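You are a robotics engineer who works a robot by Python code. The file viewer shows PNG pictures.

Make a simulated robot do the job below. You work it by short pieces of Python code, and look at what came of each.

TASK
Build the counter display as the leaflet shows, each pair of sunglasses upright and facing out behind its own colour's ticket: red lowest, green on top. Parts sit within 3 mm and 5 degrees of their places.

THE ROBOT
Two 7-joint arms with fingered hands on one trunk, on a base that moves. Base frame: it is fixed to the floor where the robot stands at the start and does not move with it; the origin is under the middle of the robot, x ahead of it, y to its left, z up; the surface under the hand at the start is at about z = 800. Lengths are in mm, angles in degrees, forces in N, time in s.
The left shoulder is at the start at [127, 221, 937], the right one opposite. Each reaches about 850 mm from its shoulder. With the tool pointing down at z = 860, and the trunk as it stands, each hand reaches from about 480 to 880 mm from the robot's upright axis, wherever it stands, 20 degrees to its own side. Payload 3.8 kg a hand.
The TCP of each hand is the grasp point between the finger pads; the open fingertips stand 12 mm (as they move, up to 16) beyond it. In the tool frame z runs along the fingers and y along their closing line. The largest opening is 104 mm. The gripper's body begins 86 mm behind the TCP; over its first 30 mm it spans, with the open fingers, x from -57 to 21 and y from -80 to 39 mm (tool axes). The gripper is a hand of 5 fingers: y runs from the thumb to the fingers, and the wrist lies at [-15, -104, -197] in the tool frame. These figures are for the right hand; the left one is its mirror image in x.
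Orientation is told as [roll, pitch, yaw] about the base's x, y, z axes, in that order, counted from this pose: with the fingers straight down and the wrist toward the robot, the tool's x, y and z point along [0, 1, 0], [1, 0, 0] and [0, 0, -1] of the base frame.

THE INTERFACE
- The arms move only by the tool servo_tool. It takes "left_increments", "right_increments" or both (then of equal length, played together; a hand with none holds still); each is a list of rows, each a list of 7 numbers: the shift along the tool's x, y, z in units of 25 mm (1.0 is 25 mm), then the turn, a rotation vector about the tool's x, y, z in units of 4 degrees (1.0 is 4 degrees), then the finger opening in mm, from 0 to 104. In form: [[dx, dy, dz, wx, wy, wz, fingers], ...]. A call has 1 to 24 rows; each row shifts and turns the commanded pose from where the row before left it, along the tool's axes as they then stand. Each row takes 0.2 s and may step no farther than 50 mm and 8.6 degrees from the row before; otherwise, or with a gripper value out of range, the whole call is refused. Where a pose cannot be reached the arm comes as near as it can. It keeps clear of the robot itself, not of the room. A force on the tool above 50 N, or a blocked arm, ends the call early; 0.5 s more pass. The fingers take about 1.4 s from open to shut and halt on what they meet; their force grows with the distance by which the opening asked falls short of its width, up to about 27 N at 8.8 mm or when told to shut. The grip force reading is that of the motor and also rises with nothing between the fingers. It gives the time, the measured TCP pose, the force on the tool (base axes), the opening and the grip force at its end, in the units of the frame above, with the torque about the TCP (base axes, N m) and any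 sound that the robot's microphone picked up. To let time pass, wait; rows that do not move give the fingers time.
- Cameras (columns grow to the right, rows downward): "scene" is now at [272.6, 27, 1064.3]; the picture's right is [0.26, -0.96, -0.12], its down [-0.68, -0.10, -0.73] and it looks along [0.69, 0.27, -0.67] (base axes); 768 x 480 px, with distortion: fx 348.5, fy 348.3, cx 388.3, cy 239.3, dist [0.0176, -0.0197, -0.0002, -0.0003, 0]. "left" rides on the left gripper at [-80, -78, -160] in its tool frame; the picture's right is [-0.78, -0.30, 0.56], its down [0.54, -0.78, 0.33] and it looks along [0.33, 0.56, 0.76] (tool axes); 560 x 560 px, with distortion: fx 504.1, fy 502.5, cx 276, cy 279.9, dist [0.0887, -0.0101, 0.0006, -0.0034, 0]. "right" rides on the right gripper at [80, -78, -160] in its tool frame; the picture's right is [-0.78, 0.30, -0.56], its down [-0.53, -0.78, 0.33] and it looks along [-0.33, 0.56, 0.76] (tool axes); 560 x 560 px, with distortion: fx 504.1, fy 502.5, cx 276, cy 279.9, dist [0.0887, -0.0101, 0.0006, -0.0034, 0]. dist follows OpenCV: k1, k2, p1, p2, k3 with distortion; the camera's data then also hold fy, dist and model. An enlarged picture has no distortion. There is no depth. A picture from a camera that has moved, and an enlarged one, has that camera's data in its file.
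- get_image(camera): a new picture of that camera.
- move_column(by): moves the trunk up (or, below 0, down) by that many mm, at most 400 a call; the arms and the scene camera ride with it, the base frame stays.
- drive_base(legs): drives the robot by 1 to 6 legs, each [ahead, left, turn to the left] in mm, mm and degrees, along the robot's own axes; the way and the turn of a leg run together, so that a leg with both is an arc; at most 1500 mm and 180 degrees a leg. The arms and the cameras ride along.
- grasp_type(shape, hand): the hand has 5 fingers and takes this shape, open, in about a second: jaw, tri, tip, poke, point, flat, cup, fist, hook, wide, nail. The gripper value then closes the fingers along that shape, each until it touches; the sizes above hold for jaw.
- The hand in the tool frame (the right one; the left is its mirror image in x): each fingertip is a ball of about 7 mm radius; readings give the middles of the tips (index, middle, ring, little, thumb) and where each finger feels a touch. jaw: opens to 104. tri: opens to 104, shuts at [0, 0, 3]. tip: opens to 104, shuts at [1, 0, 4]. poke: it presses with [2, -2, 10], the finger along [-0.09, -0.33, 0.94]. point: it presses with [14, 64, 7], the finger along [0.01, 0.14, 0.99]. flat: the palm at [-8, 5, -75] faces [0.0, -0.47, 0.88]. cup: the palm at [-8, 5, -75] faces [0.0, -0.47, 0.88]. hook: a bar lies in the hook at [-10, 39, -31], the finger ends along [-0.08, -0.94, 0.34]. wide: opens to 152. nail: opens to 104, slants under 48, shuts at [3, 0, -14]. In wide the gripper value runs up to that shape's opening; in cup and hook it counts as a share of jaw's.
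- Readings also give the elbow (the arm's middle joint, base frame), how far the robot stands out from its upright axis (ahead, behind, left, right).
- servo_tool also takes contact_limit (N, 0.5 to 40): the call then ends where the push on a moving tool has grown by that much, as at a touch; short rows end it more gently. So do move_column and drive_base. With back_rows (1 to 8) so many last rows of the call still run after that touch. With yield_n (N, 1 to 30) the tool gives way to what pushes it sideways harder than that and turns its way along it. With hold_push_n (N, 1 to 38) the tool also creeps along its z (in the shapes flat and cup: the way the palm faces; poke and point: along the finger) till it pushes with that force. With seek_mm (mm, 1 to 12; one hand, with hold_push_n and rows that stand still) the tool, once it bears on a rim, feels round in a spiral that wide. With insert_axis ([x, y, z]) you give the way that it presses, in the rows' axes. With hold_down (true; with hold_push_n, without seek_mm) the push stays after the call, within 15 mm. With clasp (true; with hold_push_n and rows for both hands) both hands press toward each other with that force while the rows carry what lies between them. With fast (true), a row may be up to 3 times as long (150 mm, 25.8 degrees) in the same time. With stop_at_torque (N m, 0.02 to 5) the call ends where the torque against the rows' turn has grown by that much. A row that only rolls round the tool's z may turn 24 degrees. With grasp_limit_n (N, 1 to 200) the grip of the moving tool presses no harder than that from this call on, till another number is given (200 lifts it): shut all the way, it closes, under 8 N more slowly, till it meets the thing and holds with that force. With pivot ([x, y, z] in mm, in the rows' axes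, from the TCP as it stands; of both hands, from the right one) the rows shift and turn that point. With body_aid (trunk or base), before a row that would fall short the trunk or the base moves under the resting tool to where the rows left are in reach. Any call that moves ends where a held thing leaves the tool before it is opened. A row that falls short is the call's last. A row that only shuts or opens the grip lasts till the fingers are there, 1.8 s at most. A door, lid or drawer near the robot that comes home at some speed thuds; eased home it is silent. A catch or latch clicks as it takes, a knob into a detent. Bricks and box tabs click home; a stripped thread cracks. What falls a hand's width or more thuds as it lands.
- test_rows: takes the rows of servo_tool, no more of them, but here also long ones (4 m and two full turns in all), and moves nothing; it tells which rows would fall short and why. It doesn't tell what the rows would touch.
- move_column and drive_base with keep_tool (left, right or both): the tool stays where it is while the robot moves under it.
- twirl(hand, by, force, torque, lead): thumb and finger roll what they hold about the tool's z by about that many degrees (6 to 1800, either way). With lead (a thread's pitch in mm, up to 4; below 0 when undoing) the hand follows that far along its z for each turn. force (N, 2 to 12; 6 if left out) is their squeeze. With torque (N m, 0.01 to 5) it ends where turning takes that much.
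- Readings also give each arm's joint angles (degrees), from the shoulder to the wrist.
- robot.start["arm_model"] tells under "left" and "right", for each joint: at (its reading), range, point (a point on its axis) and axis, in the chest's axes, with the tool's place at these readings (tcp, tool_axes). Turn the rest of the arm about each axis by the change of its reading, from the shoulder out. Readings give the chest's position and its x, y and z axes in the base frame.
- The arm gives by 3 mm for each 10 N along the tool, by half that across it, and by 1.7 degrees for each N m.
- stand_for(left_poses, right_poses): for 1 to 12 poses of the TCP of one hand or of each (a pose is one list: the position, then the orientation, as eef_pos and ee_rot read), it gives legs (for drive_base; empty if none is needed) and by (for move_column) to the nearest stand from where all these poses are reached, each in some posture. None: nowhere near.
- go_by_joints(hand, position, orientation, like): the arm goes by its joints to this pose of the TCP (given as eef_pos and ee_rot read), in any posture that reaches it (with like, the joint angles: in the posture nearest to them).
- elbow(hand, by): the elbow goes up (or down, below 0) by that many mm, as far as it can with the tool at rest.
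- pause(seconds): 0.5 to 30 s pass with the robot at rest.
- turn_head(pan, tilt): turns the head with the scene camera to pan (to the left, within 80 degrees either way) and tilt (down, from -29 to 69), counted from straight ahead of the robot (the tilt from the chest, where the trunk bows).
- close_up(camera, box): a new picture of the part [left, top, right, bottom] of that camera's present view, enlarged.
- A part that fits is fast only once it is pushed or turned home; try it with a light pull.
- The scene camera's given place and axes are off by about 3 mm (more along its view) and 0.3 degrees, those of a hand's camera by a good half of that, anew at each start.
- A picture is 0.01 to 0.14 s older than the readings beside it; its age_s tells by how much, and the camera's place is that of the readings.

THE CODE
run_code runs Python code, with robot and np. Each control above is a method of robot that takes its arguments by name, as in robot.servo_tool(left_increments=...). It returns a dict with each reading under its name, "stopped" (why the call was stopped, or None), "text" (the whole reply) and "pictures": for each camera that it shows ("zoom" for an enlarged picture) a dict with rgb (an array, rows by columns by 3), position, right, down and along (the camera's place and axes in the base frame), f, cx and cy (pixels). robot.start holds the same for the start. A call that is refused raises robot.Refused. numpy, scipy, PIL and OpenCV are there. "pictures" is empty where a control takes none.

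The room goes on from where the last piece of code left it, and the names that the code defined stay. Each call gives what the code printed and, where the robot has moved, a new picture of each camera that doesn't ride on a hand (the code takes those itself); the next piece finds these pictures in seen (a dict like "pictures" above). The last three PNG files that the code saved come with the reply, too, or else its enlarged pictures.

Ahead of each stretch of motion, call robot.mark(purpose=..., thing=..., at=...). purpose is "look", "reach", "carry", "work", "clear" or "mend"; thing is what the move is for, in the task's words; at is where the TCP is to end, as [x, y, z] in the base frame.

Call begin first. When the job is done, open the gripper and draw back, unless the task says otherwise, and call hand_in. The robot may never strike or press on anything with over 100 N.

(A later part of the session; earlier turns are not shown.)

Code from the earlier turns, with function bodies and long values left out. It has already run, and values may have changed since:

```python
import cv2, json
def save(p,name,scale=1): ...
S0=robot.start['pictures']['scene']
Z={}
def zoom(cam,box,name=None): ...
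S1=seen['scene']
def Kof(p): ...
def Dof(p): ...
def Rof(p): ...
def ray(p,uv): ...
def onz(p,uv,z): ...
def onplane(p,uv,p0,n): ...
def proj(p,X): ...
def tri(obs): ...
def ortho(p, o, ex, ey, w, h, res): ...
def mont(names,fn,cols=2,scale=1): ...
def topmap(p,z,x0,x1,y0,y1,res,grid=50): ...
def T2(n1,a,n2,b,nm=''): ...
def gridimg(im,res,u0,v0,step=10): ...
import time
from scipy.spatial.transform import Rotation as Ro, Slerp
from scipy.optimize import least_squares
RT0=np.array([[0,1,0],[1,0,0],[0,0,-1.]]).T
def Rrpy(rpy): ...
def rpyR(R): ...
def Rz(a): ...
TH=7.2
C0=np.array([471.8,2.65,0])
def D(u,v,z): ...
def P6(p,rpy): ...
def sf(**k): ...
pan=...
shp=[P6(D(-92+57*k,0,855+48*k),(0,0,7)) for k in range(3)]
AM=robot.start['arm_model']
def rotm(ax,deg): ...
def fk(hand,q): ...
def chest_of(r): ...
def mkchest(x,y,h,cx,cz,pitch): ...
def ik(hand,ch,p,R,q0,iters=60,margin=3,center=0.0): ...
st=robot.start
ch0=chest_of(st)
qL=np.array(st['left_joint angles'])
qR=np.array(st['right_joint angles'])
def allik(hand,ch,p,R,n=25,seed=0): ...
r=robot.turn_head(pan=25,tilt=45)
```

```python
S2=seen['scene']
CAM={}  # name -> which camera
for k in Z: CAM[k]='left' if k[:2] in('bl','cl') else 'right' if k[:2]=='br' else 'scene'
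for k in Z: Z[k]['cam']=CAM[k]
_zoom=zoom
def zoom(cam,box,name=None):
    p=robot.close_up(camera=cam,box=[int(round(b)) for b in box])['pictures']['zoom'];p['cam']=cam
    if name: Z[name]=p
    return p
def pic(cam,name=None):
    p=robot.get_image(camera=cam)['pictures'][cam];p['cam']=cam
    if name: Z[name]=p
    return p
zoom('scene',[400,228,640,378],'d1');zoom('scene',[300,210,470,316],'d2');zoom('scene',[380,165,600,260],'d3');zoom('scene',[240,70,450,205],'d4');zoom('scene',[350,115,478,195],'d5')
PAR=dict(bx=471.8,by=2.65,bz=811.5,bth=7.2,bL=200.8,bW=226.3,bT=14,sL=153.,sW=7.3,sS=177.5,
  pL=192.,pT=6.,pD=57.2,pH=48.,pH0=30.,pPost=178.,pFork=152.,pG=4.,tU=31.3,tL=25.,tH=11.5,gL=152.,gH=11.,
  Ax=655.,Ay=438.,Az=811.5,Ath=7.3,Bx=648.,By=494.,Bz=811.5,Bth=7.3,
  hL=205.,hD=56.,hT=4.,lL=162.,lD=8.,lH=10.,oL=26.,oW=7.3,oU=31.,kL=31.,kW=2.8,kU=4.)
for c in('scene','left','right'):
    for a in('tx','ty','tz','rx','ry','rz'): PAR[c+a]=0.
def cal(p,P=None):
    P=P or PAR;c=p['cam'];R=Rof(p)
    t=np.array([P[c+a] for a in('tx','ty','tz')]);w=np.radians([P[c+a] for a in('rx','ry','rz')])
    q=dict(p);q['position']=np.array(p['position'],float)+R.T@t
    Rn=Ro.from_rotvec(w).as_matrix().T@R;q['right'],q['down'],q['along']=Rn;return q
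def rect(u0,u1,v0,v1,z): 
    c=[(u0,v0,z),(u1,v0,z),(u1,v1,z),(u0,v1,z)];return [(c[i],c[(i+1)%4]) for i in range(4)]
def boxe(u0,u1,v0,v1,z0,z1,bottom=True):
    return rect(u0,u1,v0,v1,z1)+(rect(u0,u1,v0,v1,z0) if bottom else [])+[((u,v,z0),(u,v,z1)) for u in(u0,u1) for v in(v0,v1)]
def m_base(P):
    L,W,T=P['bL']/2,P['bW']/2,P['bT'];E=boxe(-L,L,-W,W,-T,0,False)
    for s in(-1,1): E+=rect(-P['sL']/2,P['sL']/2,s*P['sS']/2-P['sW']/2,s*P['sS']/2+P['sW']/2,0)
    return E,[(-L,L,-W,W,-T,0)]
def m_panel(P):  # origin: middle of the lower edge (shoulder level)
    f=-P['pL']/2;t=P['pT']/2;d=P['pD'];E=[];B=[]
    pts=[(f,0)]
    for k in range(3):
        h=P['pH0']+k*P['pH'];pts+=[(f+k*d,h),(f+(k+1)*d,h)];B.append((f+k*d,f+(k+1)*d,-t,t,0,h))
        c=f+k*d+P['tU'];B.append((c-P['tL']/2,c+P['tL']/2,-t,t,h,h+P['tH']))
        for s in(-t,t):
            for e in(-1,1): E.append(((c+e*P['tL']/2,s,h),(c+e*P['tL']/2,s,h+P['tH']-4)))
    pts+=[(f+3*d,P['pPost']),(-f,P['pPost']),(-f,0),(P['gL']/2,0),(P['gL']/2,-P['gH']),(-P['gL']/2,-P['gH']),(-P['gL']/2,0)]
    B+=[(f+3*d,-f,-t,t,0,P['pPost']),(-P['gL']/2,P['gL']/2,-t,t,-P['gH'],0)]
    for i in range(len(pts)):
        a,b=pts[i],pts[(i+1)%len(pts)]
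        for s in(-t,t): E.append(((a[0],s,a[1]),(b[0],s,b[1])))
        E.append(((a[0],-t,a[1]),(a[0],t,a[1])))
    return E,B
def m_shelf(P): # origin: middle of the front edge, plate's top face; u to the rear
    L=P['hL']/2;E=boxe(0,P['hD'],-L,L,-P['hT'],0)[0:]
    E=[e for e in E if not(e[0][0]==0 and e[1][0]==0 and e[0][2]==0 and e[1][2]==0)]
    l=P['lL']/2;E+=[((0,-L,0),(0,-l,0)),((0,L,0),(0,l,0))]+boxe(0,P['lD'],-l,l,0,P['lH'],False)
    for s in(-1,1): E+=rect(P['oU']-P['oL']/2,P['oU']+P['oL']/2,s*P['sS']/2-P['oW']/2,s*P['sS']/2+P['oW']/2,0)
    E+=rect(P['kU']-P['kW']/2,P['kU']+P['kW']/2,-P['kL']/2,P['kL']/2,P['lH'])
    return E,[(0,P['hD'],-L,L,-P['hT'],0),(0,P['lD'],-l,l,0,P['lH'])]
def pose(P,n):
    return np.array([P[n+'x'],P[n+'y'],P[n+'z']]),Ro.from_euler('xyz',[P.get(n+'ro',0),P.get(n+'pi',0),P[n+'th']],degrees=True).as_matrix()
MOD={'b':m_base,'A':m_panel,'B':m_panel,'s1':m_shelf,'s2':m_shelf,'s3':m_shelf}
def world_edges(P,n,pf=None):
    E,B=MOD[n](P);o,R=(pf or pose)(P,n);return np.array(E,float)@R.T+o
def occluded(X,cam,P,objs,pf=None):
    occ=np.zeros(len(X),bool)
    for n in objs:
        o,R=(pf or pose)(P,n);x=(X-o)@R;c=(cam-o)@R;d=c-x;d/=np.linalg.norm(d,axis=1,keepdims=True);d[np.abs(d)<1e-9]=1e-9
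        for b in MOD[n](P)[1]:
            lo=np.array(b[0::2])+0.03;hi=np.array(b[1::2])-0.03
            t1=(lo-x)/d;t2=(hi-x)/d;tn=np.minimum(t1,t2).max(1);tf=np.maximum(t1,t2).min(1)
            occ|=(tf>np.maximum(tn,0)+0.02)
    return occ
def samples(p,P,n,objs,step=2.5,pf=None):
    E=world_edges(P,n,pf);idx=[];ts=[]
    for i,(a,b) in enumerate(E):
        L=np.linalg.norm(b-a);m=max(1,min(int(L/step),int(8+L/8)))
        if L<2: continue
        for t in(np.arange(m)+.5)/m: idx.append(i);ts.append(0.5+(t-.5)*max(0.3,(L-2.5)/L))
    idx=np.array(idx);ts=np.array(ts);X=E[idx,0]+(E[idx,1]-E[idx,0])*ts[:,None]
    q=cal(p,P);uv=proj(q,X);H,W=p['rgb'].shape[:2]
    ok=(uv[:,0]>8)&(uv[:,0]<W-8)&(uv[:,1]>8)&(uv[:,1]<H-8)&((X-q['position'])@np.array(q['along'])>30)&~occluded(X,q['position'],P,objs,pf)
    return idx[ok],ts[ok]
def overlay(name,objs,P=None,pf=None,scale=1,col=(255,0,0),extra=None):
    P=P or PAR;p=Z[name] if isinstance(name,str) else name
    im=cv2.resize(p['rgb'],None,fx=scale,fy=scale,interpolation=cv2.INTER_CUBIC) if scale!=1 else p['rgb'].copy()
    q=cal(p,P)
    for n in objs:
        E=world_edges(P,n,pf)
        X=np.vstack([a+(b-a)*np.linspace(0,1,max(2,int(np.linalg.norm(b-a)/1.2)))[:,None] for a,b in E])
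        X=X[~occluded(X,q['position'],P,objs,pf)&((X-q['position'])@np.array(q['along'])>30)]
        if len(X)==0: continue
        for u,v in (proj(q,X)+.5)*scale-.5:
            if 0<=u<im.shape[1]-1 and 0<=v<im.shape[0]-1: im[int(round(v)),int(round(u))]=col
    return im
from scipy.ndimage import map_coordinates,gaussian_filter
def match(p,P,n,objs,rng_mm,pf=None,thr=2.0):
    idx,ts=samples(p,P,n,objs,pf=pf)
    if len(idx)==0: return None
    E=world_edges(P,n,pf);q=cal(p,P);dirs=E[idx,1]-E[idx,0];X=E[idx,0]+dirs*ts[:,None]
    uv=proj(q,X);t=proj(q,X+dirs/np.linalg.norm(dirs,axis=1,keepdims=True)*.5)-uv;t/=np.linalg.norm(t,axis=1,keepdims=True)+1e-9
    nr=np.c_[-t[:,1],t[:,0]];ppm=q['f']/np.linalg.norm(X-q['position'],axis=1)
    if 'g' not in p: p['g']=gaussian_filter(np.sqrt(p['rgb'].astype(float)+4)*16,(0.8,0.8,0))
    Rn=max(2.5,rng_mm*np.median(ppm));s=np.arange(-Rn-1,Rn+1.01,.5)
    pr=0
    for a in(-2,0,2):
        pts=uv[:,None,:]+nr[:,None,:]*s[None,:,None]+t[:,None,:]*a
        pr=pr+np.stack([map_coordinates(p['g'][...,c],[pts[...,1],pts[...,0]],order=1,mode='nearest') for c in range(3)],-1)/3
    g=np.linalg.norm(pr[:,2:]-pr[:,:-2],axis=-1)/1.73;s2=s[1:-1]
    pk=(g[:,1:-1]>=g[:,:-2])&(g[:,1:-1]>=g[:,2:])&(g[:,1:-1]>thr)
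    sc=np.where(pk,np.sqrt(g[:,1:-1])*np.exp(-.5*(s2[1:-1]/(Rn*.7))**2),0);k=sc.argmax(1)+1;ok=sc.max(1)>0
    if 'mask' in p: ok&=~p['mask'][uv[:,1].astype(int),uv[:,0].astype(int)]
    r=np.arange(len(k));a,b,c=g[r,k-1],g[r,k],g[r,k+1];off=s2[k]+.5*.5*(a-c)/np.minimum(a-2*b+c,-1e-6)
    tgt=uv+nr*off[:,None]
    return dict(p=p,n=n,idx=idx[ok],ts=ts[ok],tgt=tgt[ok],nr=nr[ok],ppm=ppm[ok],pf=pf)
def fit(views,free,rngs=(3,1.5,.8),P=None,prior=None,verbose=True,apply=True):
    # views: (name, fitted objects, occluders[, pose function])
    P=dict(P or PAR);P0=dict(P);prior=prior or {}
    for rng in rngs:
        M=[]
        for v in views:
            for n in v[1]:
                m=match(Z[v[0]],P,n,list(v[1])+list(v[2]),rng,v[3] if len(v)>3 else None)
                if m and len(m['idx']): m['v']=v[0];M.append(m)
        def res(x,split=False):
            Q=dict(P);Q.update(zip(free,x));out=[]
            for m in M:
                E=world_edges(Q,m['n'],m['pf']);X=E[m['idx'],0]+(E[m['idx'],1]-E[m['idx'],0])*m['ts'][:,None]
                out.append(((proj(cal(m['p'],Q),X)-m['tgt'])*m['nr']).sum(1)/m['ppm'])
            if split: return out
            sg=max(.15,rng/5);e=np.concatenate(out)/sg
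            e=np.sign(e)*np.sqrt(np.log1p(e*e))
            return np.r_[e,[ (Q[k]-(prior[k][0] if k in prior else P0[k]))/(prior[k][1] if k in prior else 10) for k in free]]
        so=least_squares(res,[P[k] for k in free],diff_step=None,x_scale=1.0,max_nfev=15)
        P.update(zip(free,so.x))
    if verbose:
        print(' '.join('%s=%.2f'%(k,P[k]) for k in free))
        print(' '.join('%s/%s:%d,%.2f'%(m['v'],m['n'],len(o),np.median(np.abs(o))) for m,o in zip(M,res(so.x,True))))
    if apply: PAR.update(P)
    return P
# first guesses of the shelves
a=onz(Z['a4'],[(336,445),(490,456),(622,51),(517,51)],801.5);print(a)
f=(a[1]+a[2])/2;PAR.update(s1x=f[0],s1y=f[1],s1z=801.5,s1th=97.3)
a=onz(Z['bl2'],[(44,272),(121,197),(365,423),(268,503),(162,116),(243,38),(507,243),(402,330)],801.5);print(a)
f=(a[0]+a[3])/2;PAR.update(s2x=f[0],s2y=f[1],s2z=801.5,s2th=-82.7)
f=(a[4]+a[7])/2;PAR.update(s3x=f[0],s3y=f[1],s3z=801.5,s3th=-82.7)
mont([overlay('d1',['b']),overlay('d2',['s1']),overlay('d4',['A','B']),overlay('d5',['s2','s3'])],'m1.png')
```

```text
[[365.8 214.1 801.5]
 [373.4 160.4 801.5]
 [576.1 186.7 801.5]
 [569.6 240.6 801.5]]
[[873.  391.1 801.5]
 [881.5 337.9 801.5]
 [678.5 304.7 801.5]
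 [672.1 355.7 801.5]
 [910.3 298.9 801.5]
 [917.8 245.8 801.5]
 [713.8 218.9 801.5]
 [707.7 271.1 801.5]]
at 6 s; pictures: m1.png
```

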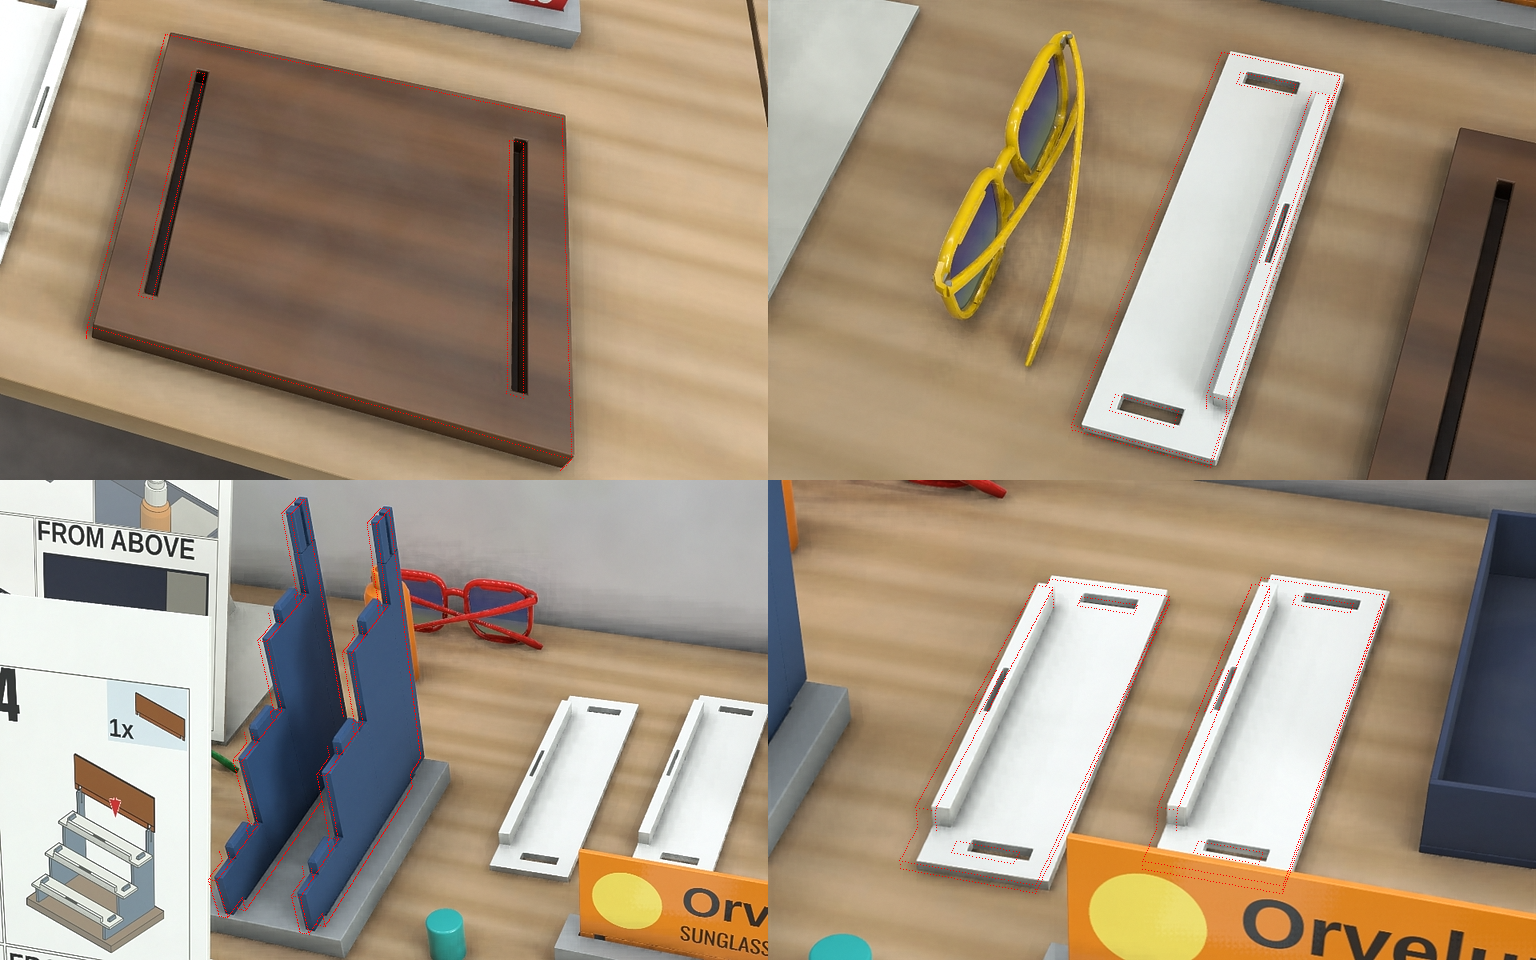

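```python
def m_header(P): # origin: middle of the top edge
    t=P['eT']/2;L=P['eL']/2;return boxe(-t,t,-L,L,-P['eH'],0),[(-t,t,-L,L,-P['eH'],0)]
def m_ticket(P):
    t=P['iT']/2;L=P['iL']/2;return boxe(-t,t,-L,L,-P['iH'],0),[(-t,t,-L,L,-P['iH'],0)]
def m_hold(P):
    return boxe(-P['qD']/2,P['qD']/2,-P['qL']/2,P['qL']/2,-15,0,False),[(-P['qD']/2,P['qD']/2,-P['qL']/2,P['qL']/2,-15,0)]
def m_hold2(P): return boxe(-98,98,-52,52,-15,0,False),[(-98,98,-52,52,-15,-0.1)]
MOD.update(H=m_header,ty=m_ticket,tg=m_ticket,tr=m_ticket,q=m_hold,q2=m_hold2)
PAR.update(eT=3.,eL=200.,eH=76.,iT=2.,iL=30.,iH=30.,qD=30.,qL=380.,Hx=636.8,Hy=169.8,Hz=878.,Hth=7.2,
  tyx=653.5,tyy=40.5,tyz=833.4,tyth=7.2,tgx=660.5,tgy=-14.4,tgz=833.4,tgth=7.2,trx=667.3,**{'try':-69.2},trz=833.4,trth=7.2,qx=646.,qy=93.,qz=812.,qth=7.2,
  q2x=651.5,q2y=466.,q2z=811.5,q2th=7.3,hD=54.5,s1x=474.7,s1y=173.)
cams=[c+a for c in('scene','left','right') for a in('tx','ty','tz','rx','ry','rz')]
CP={c+a:(0,(3 if c=='scene' else 1.7) if a[0]=='t' else (.3 if c=='scene' else .17)) for c in('scene','left','right') for a in('tx','ty','tz','rx','ry','rz')}
def pk(n,k=('x','y','z','th')): return [n+a for a in k]
V0=[('a5',['b','s1'],[]),('a6',['b'],[]),('d1',['b'],[]),('br2',['b'],[]),('a4',['s1'],[]),('d2',['s1'],[]),
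 ('a7',['s2','s3'],['H']),('bl2',['s2','s3'],['H']),('d5',['s2','s3'],['H']),('b5',['s2','s3'],['H']),
 ('a1',['A','B'],['q2']),('c1',['A','B'],['q2']),('c2',['A','B'],['q2']),('c3',['A','B'],['q2']),('d4',['A','B'],['q2']),('cl1',['A','B'],['q2']),('cl2',['A'],['q2']),('cl4',['A'],['q2']),
 ('a2',['H'],['q']),('d3',['H','ty','tg','tr'],['q']),('a3',['ty','tg','tr'],['q']),('br1',['H','ty','tg','tr'],['q'])]
objs=['b','s1','s2','s3','A','B','H','ty','tg','tr']
t0=time.time()
fit(V0,cams+sum([pk(n) for n in objs],[]),rngs=(6,3),prior=CP)
print(time.time()-t0)
dims='bL bW sL sW sS pL pT pD pH pH0 pPost tU tL hL hD hT lL lD lH oL oW oU kL kW kU eT eL iT iL'.split()
fit(V0,cams+sum([pk(n) for n in objs],[])+dims,rngs=(2,1),prior=CP)
print(time.time()-t0)
mont([overlay('d1',['b']),overlay('a4',['s1']),overlay('d4',['A','B']),overlay('a3',['ty','tg','tr','H','q'])],'m1.png')
```

```text
scenetx=-0.69 scenety=0.25 scenetz=1.14 scenerx=-0.02 scenery=-0.46 scenerz=-0.13 lefttx=-1.74 leftty=-1.95 lefttz=-1.88 leftrx=-0.44 leftry=-0.03 leftrz=0.05 righttx=-1.35 rightty=-0.52 righttz=-1.36 rightrx=-0.07 rightry=-0.13 rightrz=-0.18 bx=472.61 by=6.28 bz=810.89 bth=7.52 s1x=473.74 s1y=177.18 s1z=801.53 s1th=97.75 s2x=769.41 s2y=377.44 s2z=802.64 s2th=-80.41 s3x=806.56 s3y=289.04 s3z=802.63 s3th=-82.24 Ax=650.88 Ay=440.48 Az=814.25 Ath=8.06 Bx=643.85 By=496.29 Bz=814.35 Bth=8.26 Hx=632.97 Hy=172.91 Hz=878.76 Hth=7.46 tyx=651.32 tyy=44.00 tyz=832.38 tyth=7.53 tgx=657.33 tgy=-10.76 tgz=834.26 tgth=7.37 trx=664.64 try=-65.30 trz=834.16 trth=7.88
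a5/b:207,0.24 a5/s1:250,0.14 a6/b:249,0.22 d1/b:264,0.39 br2/b:92,0.19 a4/s1:271,0.16 d2/s1:273,0.17 a7/s2:227,0.13 a7/s3:157,0.19 bl2/s2:270,0.15 bl2/s3:270,0.18 d5/s2:263,0.26 d5/s3:231,0.28 b5/s2:244,0.17 b5/s3:169,0.27 a1/A:270,0.29 a1/B:243,0.31 c1/A:127,0.18 c1/B:119,0.18 c2/A:117,0.17 c2/B:109,0.12 c3/A:96,0.25 c3/B:82,0.31 d4/A:257,0.35 d4/B:237,0.34 cl1/A:72,0.21 cl1/B:79,0.37 cl2/A:134,0.13 cl4/A:129,0.18 a2/H:113,0.16 d3/H:98,0.05 d3/ty:46,0.51 d3/tg:49,0.39 d3/tr:51,0.41 a3/ty:46,0.16 a3/tg:49,0.24 a3/tr:50,0.24 br1/H:36,0.31 br1/ty:46,0.28 br1/tg:48,0.25 br1/tr:50,0.20
14.007615566253662
scenetx=0.68 scenety=-3.59 scenetz=0.05 scenerx=-0.19 scenery=-0.34 scenerz=-0.08 lefttx=-1.44 leftty=-3.58 lefttz=0.19 leftrx=-0.18 leftry=0.12 leftrz=0.25 righttx=2.80 rightty=-0.13 righttz=-1.53 rightrx=-0.09 rightry=-0.32 rightrz=0.07 bx=472.22 by=4.40 bz=816.09 bth=7.42 s1x=474.22 s1y=174.67 s1z=805.35 s1th=97.58 s2x=769.25 s2y=373.17 s2z=805.43 s2th=-80.70 s3x=805.94 s3y=285.17 s3z=805.44 s3th=-82.55 Ax=651.41 Ay=436.68 Az=816.66 Ath=7.38 Bx=644.32 By=492.29 Bz=816.58 Bth=7.39 Hx=634.22 Hy=170.42 Hz=881.00 Hth=7.45 tyx=650.31 tyy=41.51 tyz=836.96 tyth=7.90 tgx=658.42 tgy=-13.12 tgz=837.30 tgth=7.07 trx=665.32 try=-67.74 trz=837.46 trth=6.88 bL=199.36 bW=223.38 sL=151.22 sW=7.15 sS=176.01 pL=187.62 pT=5.67 pD=55.93 pH=48.01 pH0=29.75 pPost=177.60 tU=31.01 tL=24.17 hL=203.98 hD=53.76 hT=4.33 lL=159.95 lD=7.74 lH=9.89 oL=25.10 oW=7.19 oU=30.34 kL=30.93 kW=2.45 kU=3.85 eT=3.08 eL=199.62 iT=0.01 iL=29.91
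a5/b:203,0.05 a5/s1:245,0.05 a6/b:242,0.06 d1/b:256,0.13 br2/b:91,0.05 a4/s1:267,0.03 d2/s1:268,0.04 a7/s2:222,0.05 a7/s3:155,0.04 bl2/s2:262,0.09 bl2/s3:265,0.06 d5/s2:259,0.04 d5/s3:225,0.04 b5/s2:239,0.04 b5/s3:166,0.06 a1/A:263,0.15 a1/B:237,0.15 c1/A:124,0.10 c1/B:123,0.09 c2/A:112,0.08 c2/B:119,0.06 c3/A:93,0.04 c3/B:83,0.06 d4/A:249,0.08 d4/B:234,0.09 cl1/A:67,0.07 cl1/B:63,0.04 cl2/A:122,0.07 cl4/A:122,0.08 a2/H:111,0.06 d3/H:97,0.03 d3/ty:49,0.12 d3/tg:51,0.05 d3/tr:51,0.07 a3/ty:47,0.04 a3/tg:49,0.05 a3/tr:49,0.05 br1/H:37,0.18 br1/ty:48,0.17 br1/tg:52,0.04 br1/tr:52,0.09
34.74127984046936
at 6 s; pictures: m1.png
```

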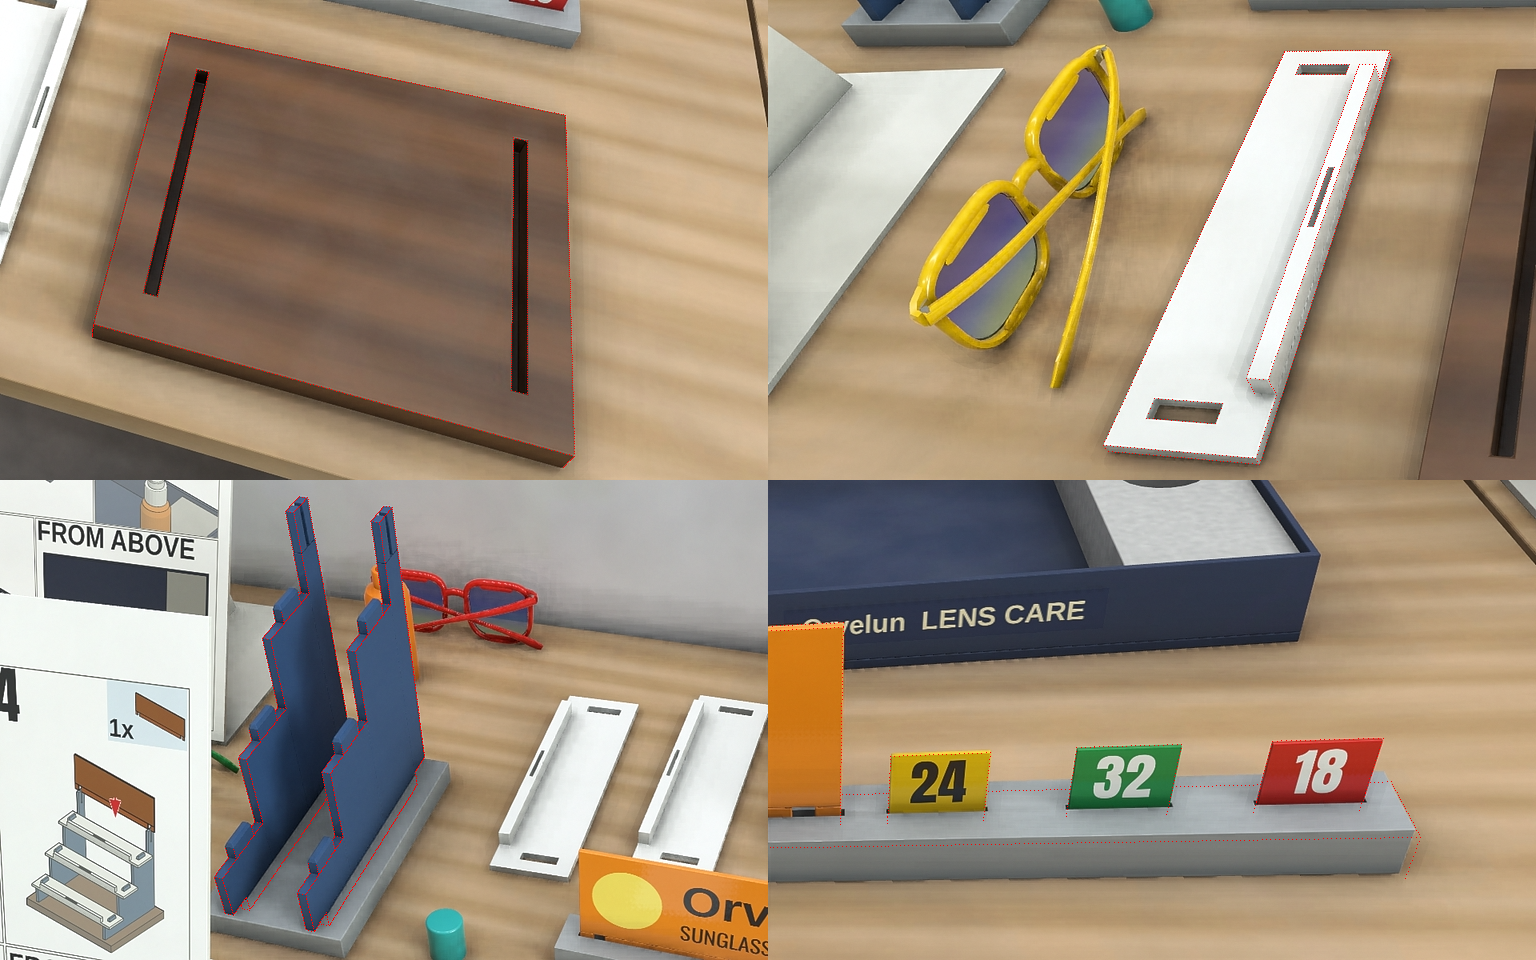

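```python
PAR.update(bL=199.7,bW=223.7,sL=151.2,sW=7.2,sS=176.,pL=188.,pT=5.9,pD=56.,pH=48.,pH0=30.,pPost=177.8,tU=31.,tL=24.,hL=204.,hD=54.,lL=160.,lD=7.9,lH=10.,oL=25.2,oW=7.2,oU=30.2,kU=4.,gL=150.,iT=2.,iL=30.,eT=3.,eL=200.)
TH=7.42;C0=np.array([472.2,4.4,0])
for xs in (760,800,840,880,920,960):
    print(xs,sf(left_poses=[P6((xs,520,845),(0,0,7))]).replace('\n',' '),'|',sf(left_poses=[P6((xs,370,815),(0,0,-83))]).replace('\n',' '))
def loc(n,u,v,z):
    o,R=pose(PAR,n);return o+R@np.array([u,v,z],float)
tasks=[('pA',loc('A',38,0,110),-83),('pB',loc('B',38,0,110),-83),('pAup',loc('A',38,0,200),-83),('plR',D(38,-88,926),-83),('plL',D(38,88,926),-83),
 ('s1',loc('s1',4,0,10),97),('s2',loc('s2',4,0,10),-81),('s3',loc('s3',4,0,10),-83)]+[('sh%d'%k,D(-89+56*k,0,860+48*k),7) for k in range(3)]+[('H',loc('H',0,0,-15),7),('Hp',D(84,0,1030),7),('tr',loc('tr',0,0,-5),7)]
print(sf(left_poses=[P6(p,(0,0,y)) for n,p,y in tasks if n in('pA','pB','plR','plL','s2','s3','sh0','sh2')]))
print(sf(left_poses=[P6(p,(0,0,y)) for n,p,y in tasks if n in('pA','pB','plR','plL')]))
print(sf(left_poses=[P6(p,(0,0,y)) for n,p,y in tasks if n in('s2','s3','sh0','sh2')]))
def wristd(hand,stand,p,yaw):
    cp,cR=mkchest(*stand,-4.2,1206.3,4.9);sh=cp+cR@np.array([39.6,221 if hand=='left' else -221,0])
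    return np.linalg.norm(p+Rrpy((0,0,yaw))@np.array([15 if hand=='left' else -15,-104.4,-197.2])-sh)
for stand in [(100,150,0),(150,150,0),(150,150,-15),(120,200,-25),(150,250,-30)]:
    print(stand,[(n,int(wristd('left',stand,p,y))) for n,p,y in tasks])
```

```text
760 legs: [[150.0, 75.0, 0.0]] by: -100.0 | legs: [[150.0, 225.0, 0.0], [0.0, 0.0, -15.0]] by: -100.0
800 legs: [[150.0, 75.0, 0.0]] by: -200.0 | legs: [[150.0, 150.0, 0.0], [0.0, 0.0, -30.0]] by: -100.0
840 legs: [[150.0, 150.0, 0.0], [0.0, 0.0, -15.0]] by: -100.0 | legs: [[150.0, 300.0, 0.0], [0.0, 0.0, -60.0]] by: -100.0
880 legs: [[150.0, 150.0, 0.0], [0.0, 0.0, -30.0]] by: -100.0 | legs: [[150.0, 300.0, 0.0], [0.0, 0.0, -60.0]] by: -100.0
920 legs: [[150.0, 300.0, 0.0], [0.0, 0.0, -60.0]] by: -100.0 | legs: [[150.0, 300.0, 0.0], [0.0, 0.0, -60.0]] by: -100.0
960 legs: [[150.0, 300.0, 0.0], [0.0, 0.0, -60.0]] by: -100.0 | legs: None by: None
legs: [[75.0, 225.0, 0.0], [0.0, 0.0, -30.0]]
by: -200.0
legs: [[150.0, 150.0, 0.0], [0.0, 0.0, -15.0]]
by: -100.0
legs: [[150.0, 150.0, 0.0], [0.0, 0.0, -30.0]]
by: -100.0
(100, 150, 0) [('pA', 588), ('pB', 601), ('pAup', 583), ('plR', 524), ('plL', 410), ('s1', 487), ('s2', 669), ('s3', 699), ('sh0', 427), ('sh1', 430), ('sh2', 444), ('H', 462), ('Hp', 474), ('tr', 633)]
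(150, 150, 0) [('pA', 541), ('pB', 555), ('pAup', 535), ('plR', 488), ('plL', 366), ('s1', 454), ('s2', 622), ('s3', 651), ('sh0', 413), ('sh1', 409), ('sh2', 418), ('H', 420), ('Hp', 442), ('tr', 600)]
(150, 150, -15) [('pA', 495), ('pB', 513), ('pAup', 489), ('plR', 439), ('plL', 311), ('s1', 410), ('s2', 573), ('s3', 599), ('sh0', 389), ('sh1', 376), ('sh2', 378), ('H', 367), ('Hp', 397), ('tr', 554)]
(120, 200, -25) [('pA', 480), ('pB', 495), ('pAup', 474), ('plR', 460), ('plL', 324), ('s1', 429), ('s2', 563), ('s3', 594), ('sh0', 417), ('sh1', 405), ('sh2', 405), ('H', 380), ('Hp', 421), ('tr', 576)]
(150, 250, -30) [('pA', 426), ('pB', 439), ('pAup', 418), ('plR', 466), ('plL', 315), ('s1', 437), ('s2', 516), ('s3', 552), ('sh0', 452), ('sh1', 434), ('sh2', 428), ('H', 373), ('Hp', 437), ('tr', 584)]
at 6 s; pictures: scene
```

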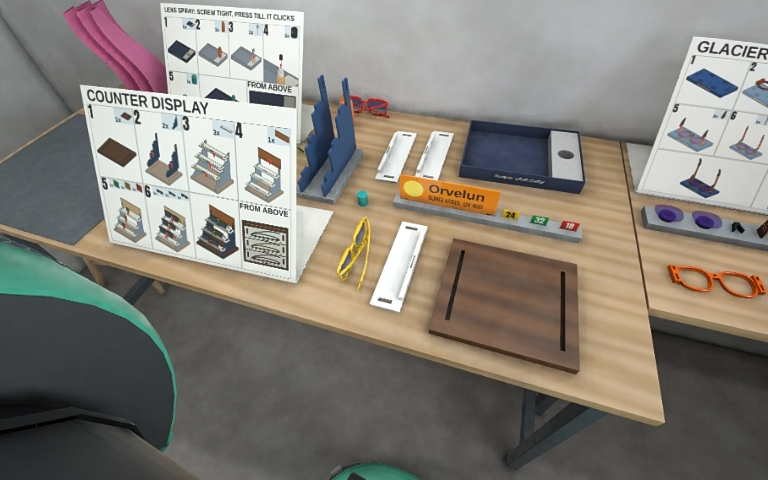

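```python
def seqik(hand,ch,poses,q0,verbose=True,center=1):
    q=np.array(q0,float);P,R,_,_=fk(hand,q);p0=ch[1]@P+ch[0];R0=ch[1]@R;out=[]
    for nm,p,R1 in poses:
        sl=Slerp([0,1],Ro.from_matrix([R0,R1]));worst=0
        for t in np.linspace(0,1,7)[1:]:
            q,e,pts=ik(hand,ch,p0+(np.array(p)-p0)*t,sl(t).as_matrix(),q,center=center*.3);worst=max(worst,e)
        if verbose: print('  %-6s'%nm,np.round(q),'err %.0f/%.0f'%(e,worst),'elbow',np.round(pts[3]),'in chest',np.round(ch[1].T@(pts[3]-ch[0])))
        p0=np.array(p,float);R0=R1;out.append((q,e,pts))
    return out
qL=np.array(r['left_joint angles']);qR=np.array(r['right_joint angles'])
TK={n:(n,p,Rrpy((0,0,y))) for n,p,y in tasks}
for stand in [(130,220,-30),(150,150,-15),(130,250,-20)]:
    ch=mkchest(*stand,-4.2,1206.3,4.9);print(stand)
    seqik('left',ch,[TK[k] for k in('pA','plR','pB','plL','s2','sh0','s3','sh1','H','Hp')],qL)
    print(' right')
    seqik('right',ch,[TK[k] for k in('s1','sh0','sh2','H','Hp','tr')],qR)
```

```text
(130, 220, -30)
  pA     [-19.  61.  35.  97.  97. -83. -62.] err 0/0 elbow [ 378.  636. 1077.] in chest [  21.  485. -128.]
  plR    [ 57.  21. -59.  98.  50. -71.  10.] err 0/0 elbow [ 512.  347. 1042.] in chest [ 285.  301. -140.]
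  pB     [ 62. 106. -79.  93. 138. -59. -84.] err 0/0 elbow [ 381.  664. 1236.] in chest [ -3. 510.  29.]
  plL    [ 60.  61. -69. 132.  60. -57.  17.] err 0/0 elbow [ 515.  531. 1116.] in chest [189. 462. -75.]
  s2     [ 39.  71. -49.  71. 115. -55. -72.] err 0/0 elbow [ 476.  585. 1116.] in chest [128. 489. -80.]
  sh0    [   2.  -18.  -53.  105.  -54. -108.   68.] err 0/0 elbow [216. 294. 933.] in chest [  65.  107. -269.]
  s3     [ 39.  43. -18.  58.  79. -73. -67.] err 0/0 elbow [ 495.  485. 1037.] in chest [ 202.  412. -153.]
  sh1    [   9.  -19.  -46.  109.  -52. -111.   58.] err 0/0 elbow [247. 272. 937.] in chest [ 102.  103. -261.]
  H      [  9.   3. -12. 119. -24. -96.  42.] err 0/0 elbow [318. 377. 914.] in chest [ 113.  230. -284.]
  Hp     [  28.  -20.  -29.  112.  -45. -112.   40.] err 26/26 elbow [327. 230. 966.] in chest [ 190.  107. -225.]
 right
  s1     [ 114.  -12. -144.   91. -161.  -27. -118.] err 16/80 elbow [ 327.  -58. 1271.] in chest [ 307. -142.   92.]
  sh0    [  72.   60. -100.  138. -152.   56. -122.] err 0/4 elbow [  67. -273. 1131.] in chest [ 202. -458.  -58.]
  sh2    [  94.   42.  -98.  123. -125.   59. -125.] err 0/0 elbow [ 169. -258. 1195.] in chest [ 276. -394.   13.]
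  H      [  89.   -4. -108.   78. -127.   50. -116.] err 0/0 elbow [ 323.  -90. 1165.] in chest [ 329. -172.  -13.]
  Hp     [ 107.   32.  -99.  110. -108.   57. -131.] err 0/0 elbow [ 209. -231. 1255.] in chest [ 292. -351.   74.]
  tr     [  86.   16. -108.   66. -105.   33. -155.] err 0/0 elbow [ 269. -178. 1151.] in chest [ 327. -275.  -27.]
(150, 150, -15)
  pA     [ 22.  71. -13.  86. 106. -80. -70.] err 0/0 elbow [ 367.  604. 1115.] in chest [104. 495. -83.]
  plR    [ 60.  16. -67. 101.  55. -69.   6.] err 0/0 elbow [ 489.  346. 1047.] in chest [ 294.  277. -135.]
  pB     [ 35.  84. -38.  80. 123. -74. -83.] err 0/0 elbow [ 359.  621. 1173.] in chest [ 87. 510. -26.]
  plL    [ 44.  50. -54. 131.  63. -67.  -0.] err 0/0 elbow [ 435.  517. 1054.] in chest [ 197.  429. -136.]
  s2     [ 48.  49. -41.  57.  97. -72. -78.] err 0/0 elbow [ 447.  516. 1069.] in chest [ 207.  430. -120.]
  sh0    [  -9.  -13.  -62.  114.  -57. -103.   61.] err 0/0 elbow [167. 278. 930.] in chest [  11.  128. -277.]
  s3     [ 55.  30. -29.  43.  77. -77. -78.] err 0/0 elbow [ 485.  427. 1056.] in chest [ 268.  354. -128.]
  sh1    [  -1.  -17.  -56.  117.  -53. -107.   51.] err 0/0 elbow [204. 250. 931.] in chest [  54.  110. -271.]
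  H      [ 10.   5. -21. 119. -18. -94.  38.] err 0/0 elbow [299. 356. 915.] in chest [ 119.  238. -282.]
  Hp     [  23.  -20.  -39.  117.  -41. -112.   37.] err 26/26 elbow [314. 213. 956.] in chest [ 167.  103. -237.]
 right
  s1     [ 115.   -7. -144.  100. -159.  -16. -112.] err 0/0 elbow [ 410.  -94. 1279.] in chest [ 311. -168.  100.]
  sh0    [  40.   54.  -76.  141. -161.   78. -119.] err 44/44 elbow [ 183. -316. 1048.] in chest [ 169. -442. -144.]
  sh2    [  77.   50.  -84.  139. -138.   78. -112.] err 0/38 elbow [ 266. -324. 1141.] in chest [ 243. -428.  -45.]
  H      [  91.    4. -109.   90. -133.   60.  -97.] err 0/0 elbow [ 411. -142. 1175.] in chest [ 333. -215.   -3.]
  Hp     [ 108.   43.  -98.  127. -116.   69. -111.] err 0/0 elbow [ 302. -303. 1252.] in chest [ 263. -399.   68.]
  tr     [  84.   37. -104.   93. -132.   43. -125.] err 0/0 elbow [ 322. -285. 1148.] in chest [ 287. -376.  -34.]
(130, 250, -20)
  pA     [ 23.  69. -15.  93. 101. -74. -58.] err 0/0 elbow [ 389.  678. 1105.] in chest [110. 491. -92.]
  plR    [ 67.   4. -69.  80.  56. -64.   5.] err 0/0 elbow [ 485.  351. 1074.] in chest [ 313.  216. -106.]
  pB     [ 39.  86. -44.  91. 122. -64. -71.] err 0/0 elbow [ 376.  704. 1181.] in chest [ 82. 511. -19.]
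  plL    [ 55.  37. -63. 119.  58. -68.   8.] err 0/0 elbow [ 480.  523. 1054.] in chest [ 251.  376. -131.]
  s2     [ 50.  48. -47.  61.  96. -65. -67.] err 0/0 elbow [ 462.  582. 1070.] in chest [ 214.  425. -119.]
  sh0    [  17.  -20.  -64.   92.  -37. -112.   77.] err 0/0 elbow [260. 305. 947.] in chest [ 130.   96. -250.]
  s3     [ 59.  27. -36.  39.  79. -70. -72.] err 0/0 elbow [ 496.  475. 1064.] in chest [ 282.  337. -119.]
  sh1    [  21.  -20.  -56.   96.  -37. -112.   68.] err 6/6 elbow [283. 299. 953.] in chest [ 152.   98. -241.]
  H      [ 22.   3. -29. 106. -19. -97.  50.] err 0/0 elbow [342. 410. 931.] in chest [ 172.  223. -262.]
  Hp     [  40.  -20.  -40.   96.  -29. -112.   53.] err 27/27 elbow [361. 276. 997.] in chest [ 229.  103. -190.]
 right
  s1     [ 111.    9. -144.  103. -161.  -17. -127.] err 36/66 elbow [ 348.  -93. 1262.] in chest [ 320. -248.   83.]
  sh0    [  63.   77.  -92.  141. -150.   50. -125.] err 11/28 elbow [  67. -258. 1152.] in chest [ 123. -499.  -44.]
  sh2    [  83.   61.  -88.  131. -127.   62. -129.] err 0/6 elbow [ 160. -252. 1170.] in chest [ 207. -462.  -18.]
  H      [  89.   14. -107.   90. -132.   53. -111.] err 0/0 elbow [ 345. -107. 1167.] in chest [ 330. -262.  -11.]
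  Hp     [ 104.   50.  -96.  118. -111.   61. -132.] err 0/0 elbow [ 211. -235. 1234.] in chest [ 243. -428.   48.]
  tr     [  87.   35. -107.   77. -111.   33. -150.] err 0/0 elbow [ 276. -191. 1158.] in chest [ 295. -364.  -23.]
at 6 s; pictures: none, as the robot has not moved
```

```python
for S in (S0,S1,S2): S['cam']='scene'
def T(*obs,nm=''):
    X,e=tri([(cal(Z[a] if isinstance(a,str) else a),b) for a,b in obs]);print(nm,X,e);return X
LF=[T((S1,(274.5,187.5)),(S2,(80.5,86)),nm='leaf TL'),T((S1,(432,147)),(S2,(297,109)),nm='leaf TR'),T((S1,(424,425)),(S2,(296,282)),nm='leaf BR'),T((S1,(270,339)),(S2,(108.5,240)),nm='leaf BL')]
LG=[T((S1,(371.5,141)),(S2,(160,3)),nm='leaf2 TL'),T((S1,(486,103)),(S2,(304,12)),nm='leaf2 TR')]
print(onz(cal(Z['bl3']),(291,108),801))
def family(hand,ch,p,R,n=40):
    rs=np.random.RandomState(1);lo,hi=np.array(AM[hand]['range']).T;out=[]
    for k in range(n):
        q,e,pts=ik(hand,ch,p,R,lo+(hi-lo)*rs.rand(7),margin=5,iters=40)
        if e<1: out.append((q,pts))
    return out
def show(hand,stand,key,col=(-4.2,1206.3,4.9),n=40):
    ch=mkchest(*stand,*col);nm,p,R=key;F=family(hand,ch,p,R,n)
    F.sort(key=lambda o:-o[1][3][2]);print(hand,stand,nm,len(F));last=[]
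    for q,pts in F:
        if q[1]<100 and all(np.abs(q-l).max()>35 for l in last): print('    ',np.round(q),np.round(pts[3]));last.append(q)
for stand in [(130,220,-30),(100,100,-15)]:
    for k in('pA','plR','sh0','s3'): show('left',stand,TK[k])
```

```text
leaf TL [ 419.5  786.2 1067.9] [array([-0.3,  0.4]), array([ 0.3, -0.4])]
leaf TR [ 497.6  384.  1063.5] [array([ 0.6, -0.5]), array([-0.4,  0.3])]
leaf BR [349.1 356.  808.1] [array([ 0.3, -1.3]), array([-0.1,  0.7])]
leaf BL [279.5 785.7 800.1] [array([ 0.3, -0.7]), array([-0.2,  0.7])]
leaf2 TL [ 803.  1022.8 1069.7] [array([-0.3,  0.3]), array([ 0.3, -0.3])]
leaf2 TR [ 863.5  619.5 1066.2] [array([ 0.4, -0.3]), array([-0.4,  0.2])]
[721.3 605.2 801. ]
left (130, 220, -30) pA 26
     [141.  26. 137.  97.  60.  63.  36.] [ 510.  425. 1370.]
     [105.   2. 111.  97. 101. 100.  29.] [ 539.  280. 1243.]
     [-27.  66.  37.  97. -77.  77. 118.] [ 378.  648. 1104.]
left (130, 220, -30) plR 15
     [ 127.    6. -142.   98.  -79.   10. -148.] [ 502.  275. 1340.]
     [ 126.    8. -140.   98.   97.  -12.   34.] [ 508.  280. 1334.]
     [  86.   27.  -93.   98. -113.   50. -156.] [ 558.  353. 1159.]
     [ 81.  27. -87.  98.  64. -53.  22.] [ 555.  355. 1139.]
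     [  35.   -2.  -31.   98. -154.   88.  167.] [404. 290. 963.]
     [ 27. -18. -18.  98.  10. -93. -28.] [335. 243. 960.]
left (130, 220, -30) sh0 16
     [ 117.  -18. -127.  105.   85.  -77.  157.] [ 437.  167. 1288.]
     [ 112.  -15. -124.  105. -100.   82.  -24.] [ 455.  175. 1269.]
     [   2.  -18.  -53.  105.  -54. -108.   69.] [219. 294. 932.]
     [   2.  -18.  -53.  105.  126.  108. -111.] [219. 294. 932.]
left (130, 220, -30) s3 15
     [100.  10. 142.  58.  90.  67.  55.] [ 552.  310. 1205.]
     [ 100.   51. -142.   58.   -8.   43.   88.] [ 552.  479. 1198.]
     [ 76.  58. -95.  58. 132. -49. -75.] [ 533.  512. 1142.]
     [ 48.  52. -44.  58.  98. -63. -67.] [ 509.  509. 1076.]
     [ 66.  -3.  79.  58. 154.  95.  72.] [ 503.  276. 1068.]
     [ 44.  49. -33.  58. -89.  67. 113.] [ 503.  501. 1059.]
     [  44.   12.   34.   58. -156.   95.   95.] [ 480.  361. 1000.]
     [ 42.  16.  28.  58.  32. -93. -81.] [480. 379. 997.]
left (100, 100, -15) pA 30
     [119.  24. 142.  62.  62.  80.  44.] [ 465.  371. 1286.]
     [ 119.   68. -142.   62.  -27.   68.   83.] [ 381.  526. 1233.]
     [100.  11. 113.  62.  98. 100.  41.] [ 484.  309. 1219.]
     [  99.   73. -111.   62.  138.  -72.  -91.] [ 371.  536. 1201.]
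     [ 80.  73. -84.  62. -52.  76.  93.] [ 366.  539. 1177.]
     [ 63.  72. -59.  62. 118. -80. -84.] [ 363.  537. 1154.]
     [ 42.  62. -20.  62.  97. -91. -81.] [ 364.  519. 1102.]
     [  40.   41.   14.   62. -118.  110.   96.] [ 386.  455. 1043.]
left (100, 100, -15) plR 12
     [ 128.    8. -142.  101.  -31.    9.  152.] [ 446.  260. 1343.]
     [ 76.  29. -82. 101.  72. -55.   3.] [ 469.  352. 1120.]
     [  42.   12.  -42.  101. -133.   83.  165.] [388. 294. 985.]
     [  25.  -18.  -18.  101.   17. -100.  -41.] [283. 177. 955.]
left (100, 100, -15) sh0 17
     [ 127.  -18. -131.  122.   76.  -66.  161.] [ 393.  135. 1333.]
     [ 113.   -7. -126.  122. -114.   81.  -25.] [ 446.  177. 1275.]
     [  91.    6. -115.  122.   50. -101.  143.] [ 474.  234. 1170.]
     [ -21.  -18.  -49.  122.  118.   88. -134.] [ 66. 223. 951.]
     [-17. -15. -50. 122. -59. -92.  48.] [ 82. 232. 940.]
left (100, 100, -15) s3 0
at 6 s; pictures: none, as the robot has not moved
```

```python
ST={'r':r}
def upd(r): ST['r']=r; return r
def brief(r,h='left'):
    print('stop:',r['stopped'],'| pos',r[h+'_eef_pos'],r[h+'_ee_rot'],'F',r[h+'_ft_force'],'T',r[h+'_wrist_torque'],'gap',r[h+'_finger_gap'],'grip',r[h+'_grasp_force'],'\n   q',r[h+'_joint angles'],'elbow',r[h+'_elbow'],'base',r['robot x, y, heading'],'chest',r['chest position'])
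    for l in r['text'].split('\n'):
        k=l.split(':')[0]
        if not(k.startswith(('left_','right_')) and 'touch' not in k) and k not in('time_s','trunk travel left (down, up)','robot x, y, heading','stands out','chest position','chest axes','head pan, tilt'): print('   >>',l)
def leg_to(x,y,h,frm=None):
    x0,y0,h0=frm or ST['r']['robot x, y, heading'];d=(Rz(-h0)@np.array([x-x0,y-y0,0]))[:2];t=np.radians(h-h0)
    V=np.eye(2) if abs(t)<1e-4 else np.array([[np.sin(t)/t,-(1-np.cos(t))/t],[(1-np.cos(t))/t,np.sin(t)/t]])
    a=np.linalg.solve(V,d);return [float(a[0]),float(a[1]),float(h-h0)]
lg=leg_to(135,140,-25);print(lg)
r=upd(robot.drive_base(legs=[lg]));brief(r);print(r['stands out'],r['right_eef_pos'])
```

```text
[101.72671902326908, 166.2608755665378, -25.1]
stop: stopped in leg 1: the robot was blocked (the scanner: something stands in the base's way); the commanded pose is now the measured one | pos [676.8, 317.9, 1358.1] [0.0, -0.2, -24.1] F [0.5, -0.5, 0.0] T [0.02, -0.01, -0.04] gap 103.7 grip 0.0 
   q [7.8, 121.9, 31.6, 86.7, 116.4, -85.0, 13.1] elbow [361.5, 528.1, 1371.8] base [128.0, 132.7, -24.0] chest [122.0, 131.8, 1205.8]
   >> stops so far: 1
   >> stopped in leg 1: the robot was blocked (the scanner: something stands in the base's way); the commanded pose is now the measured one
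[566.0, 365.0, 533.0, 438.0] [537.9, -149.2, 1262.3]
at 13 s; pictures: scene
```

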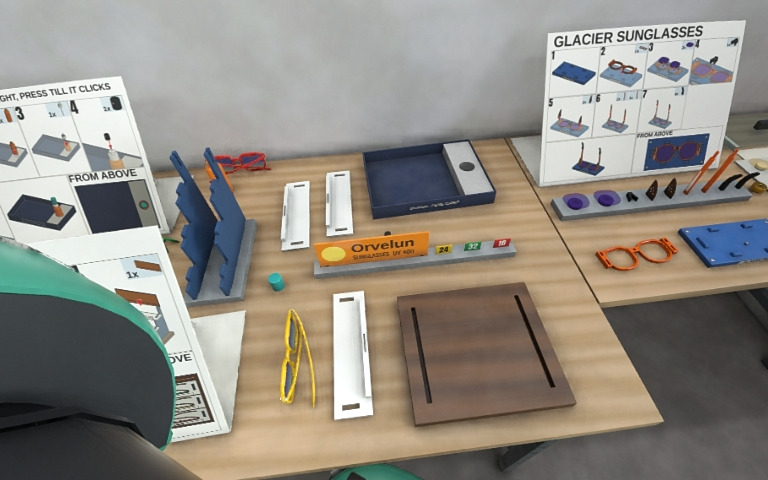

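```python
S3=seen['scene'];S3['cam']='scene'
print('foot',onz(cal(S2),(512,468),0),onz(cal(S3),(501,471),0))
print('base tip',onz(cal(S2),(375,462),300),onz(cal(S3),(375,463),300))
def zoomat(cam,X,name,half=None,full=None,pad=6,minw=None):
    full=full or pic(cam);uv=proj(cal(full),np.array(X,float).reshape(-1,3));H,W=full['rgb'].shape[:2]
    lo=uv.min(0)-pad;hi=uv.max(0)+pad;c=(lo+hi)/2;w=max((hi-lo)[0],(hi-lo)[1]*W/H,minw or W/6);w=min(w,W);h=w*H/W
    x0=np.clip(c[0]-w/2,0,W-w);y0=np.clip(c[1]-h/2,0,H-h)
    return zoom(cam,[x0,y0,x0+w,y0+h],name)
def opts(*ns): return np.vstack([world_edges(PAR,n).reshape(-1,3) for n in ns])
zoomat('scene',opts('b'),'e1',full=S3);zoomat('scene',opts('A','B'),'e2',full=S3);zoomat('scene',opts('s1'),'e3',full=S3);zoomat('scene',opts('s2','s3'),'e4',full=S3);zoomat('scene',opts('H'),'e5',full=S3);zoomat('scene',opts('ty','tr'),'e6',full=S3)
pic('left','el');pic('right','er')
mont([overlay('e1',['b']),overlay('e2',['A','B']),overlay('el',['A','B','s2','s3']),overlay('er',['b','H','ty','tg','tr'])],'m1.png')
```

```text
foot [ 408.5 -203.     0. ] [ 408.  -186.3    0. ]
base tip [210.2 163.7 300. ] [383.5 193.2 300. ]
at 13 s; pictures: m1.png
```

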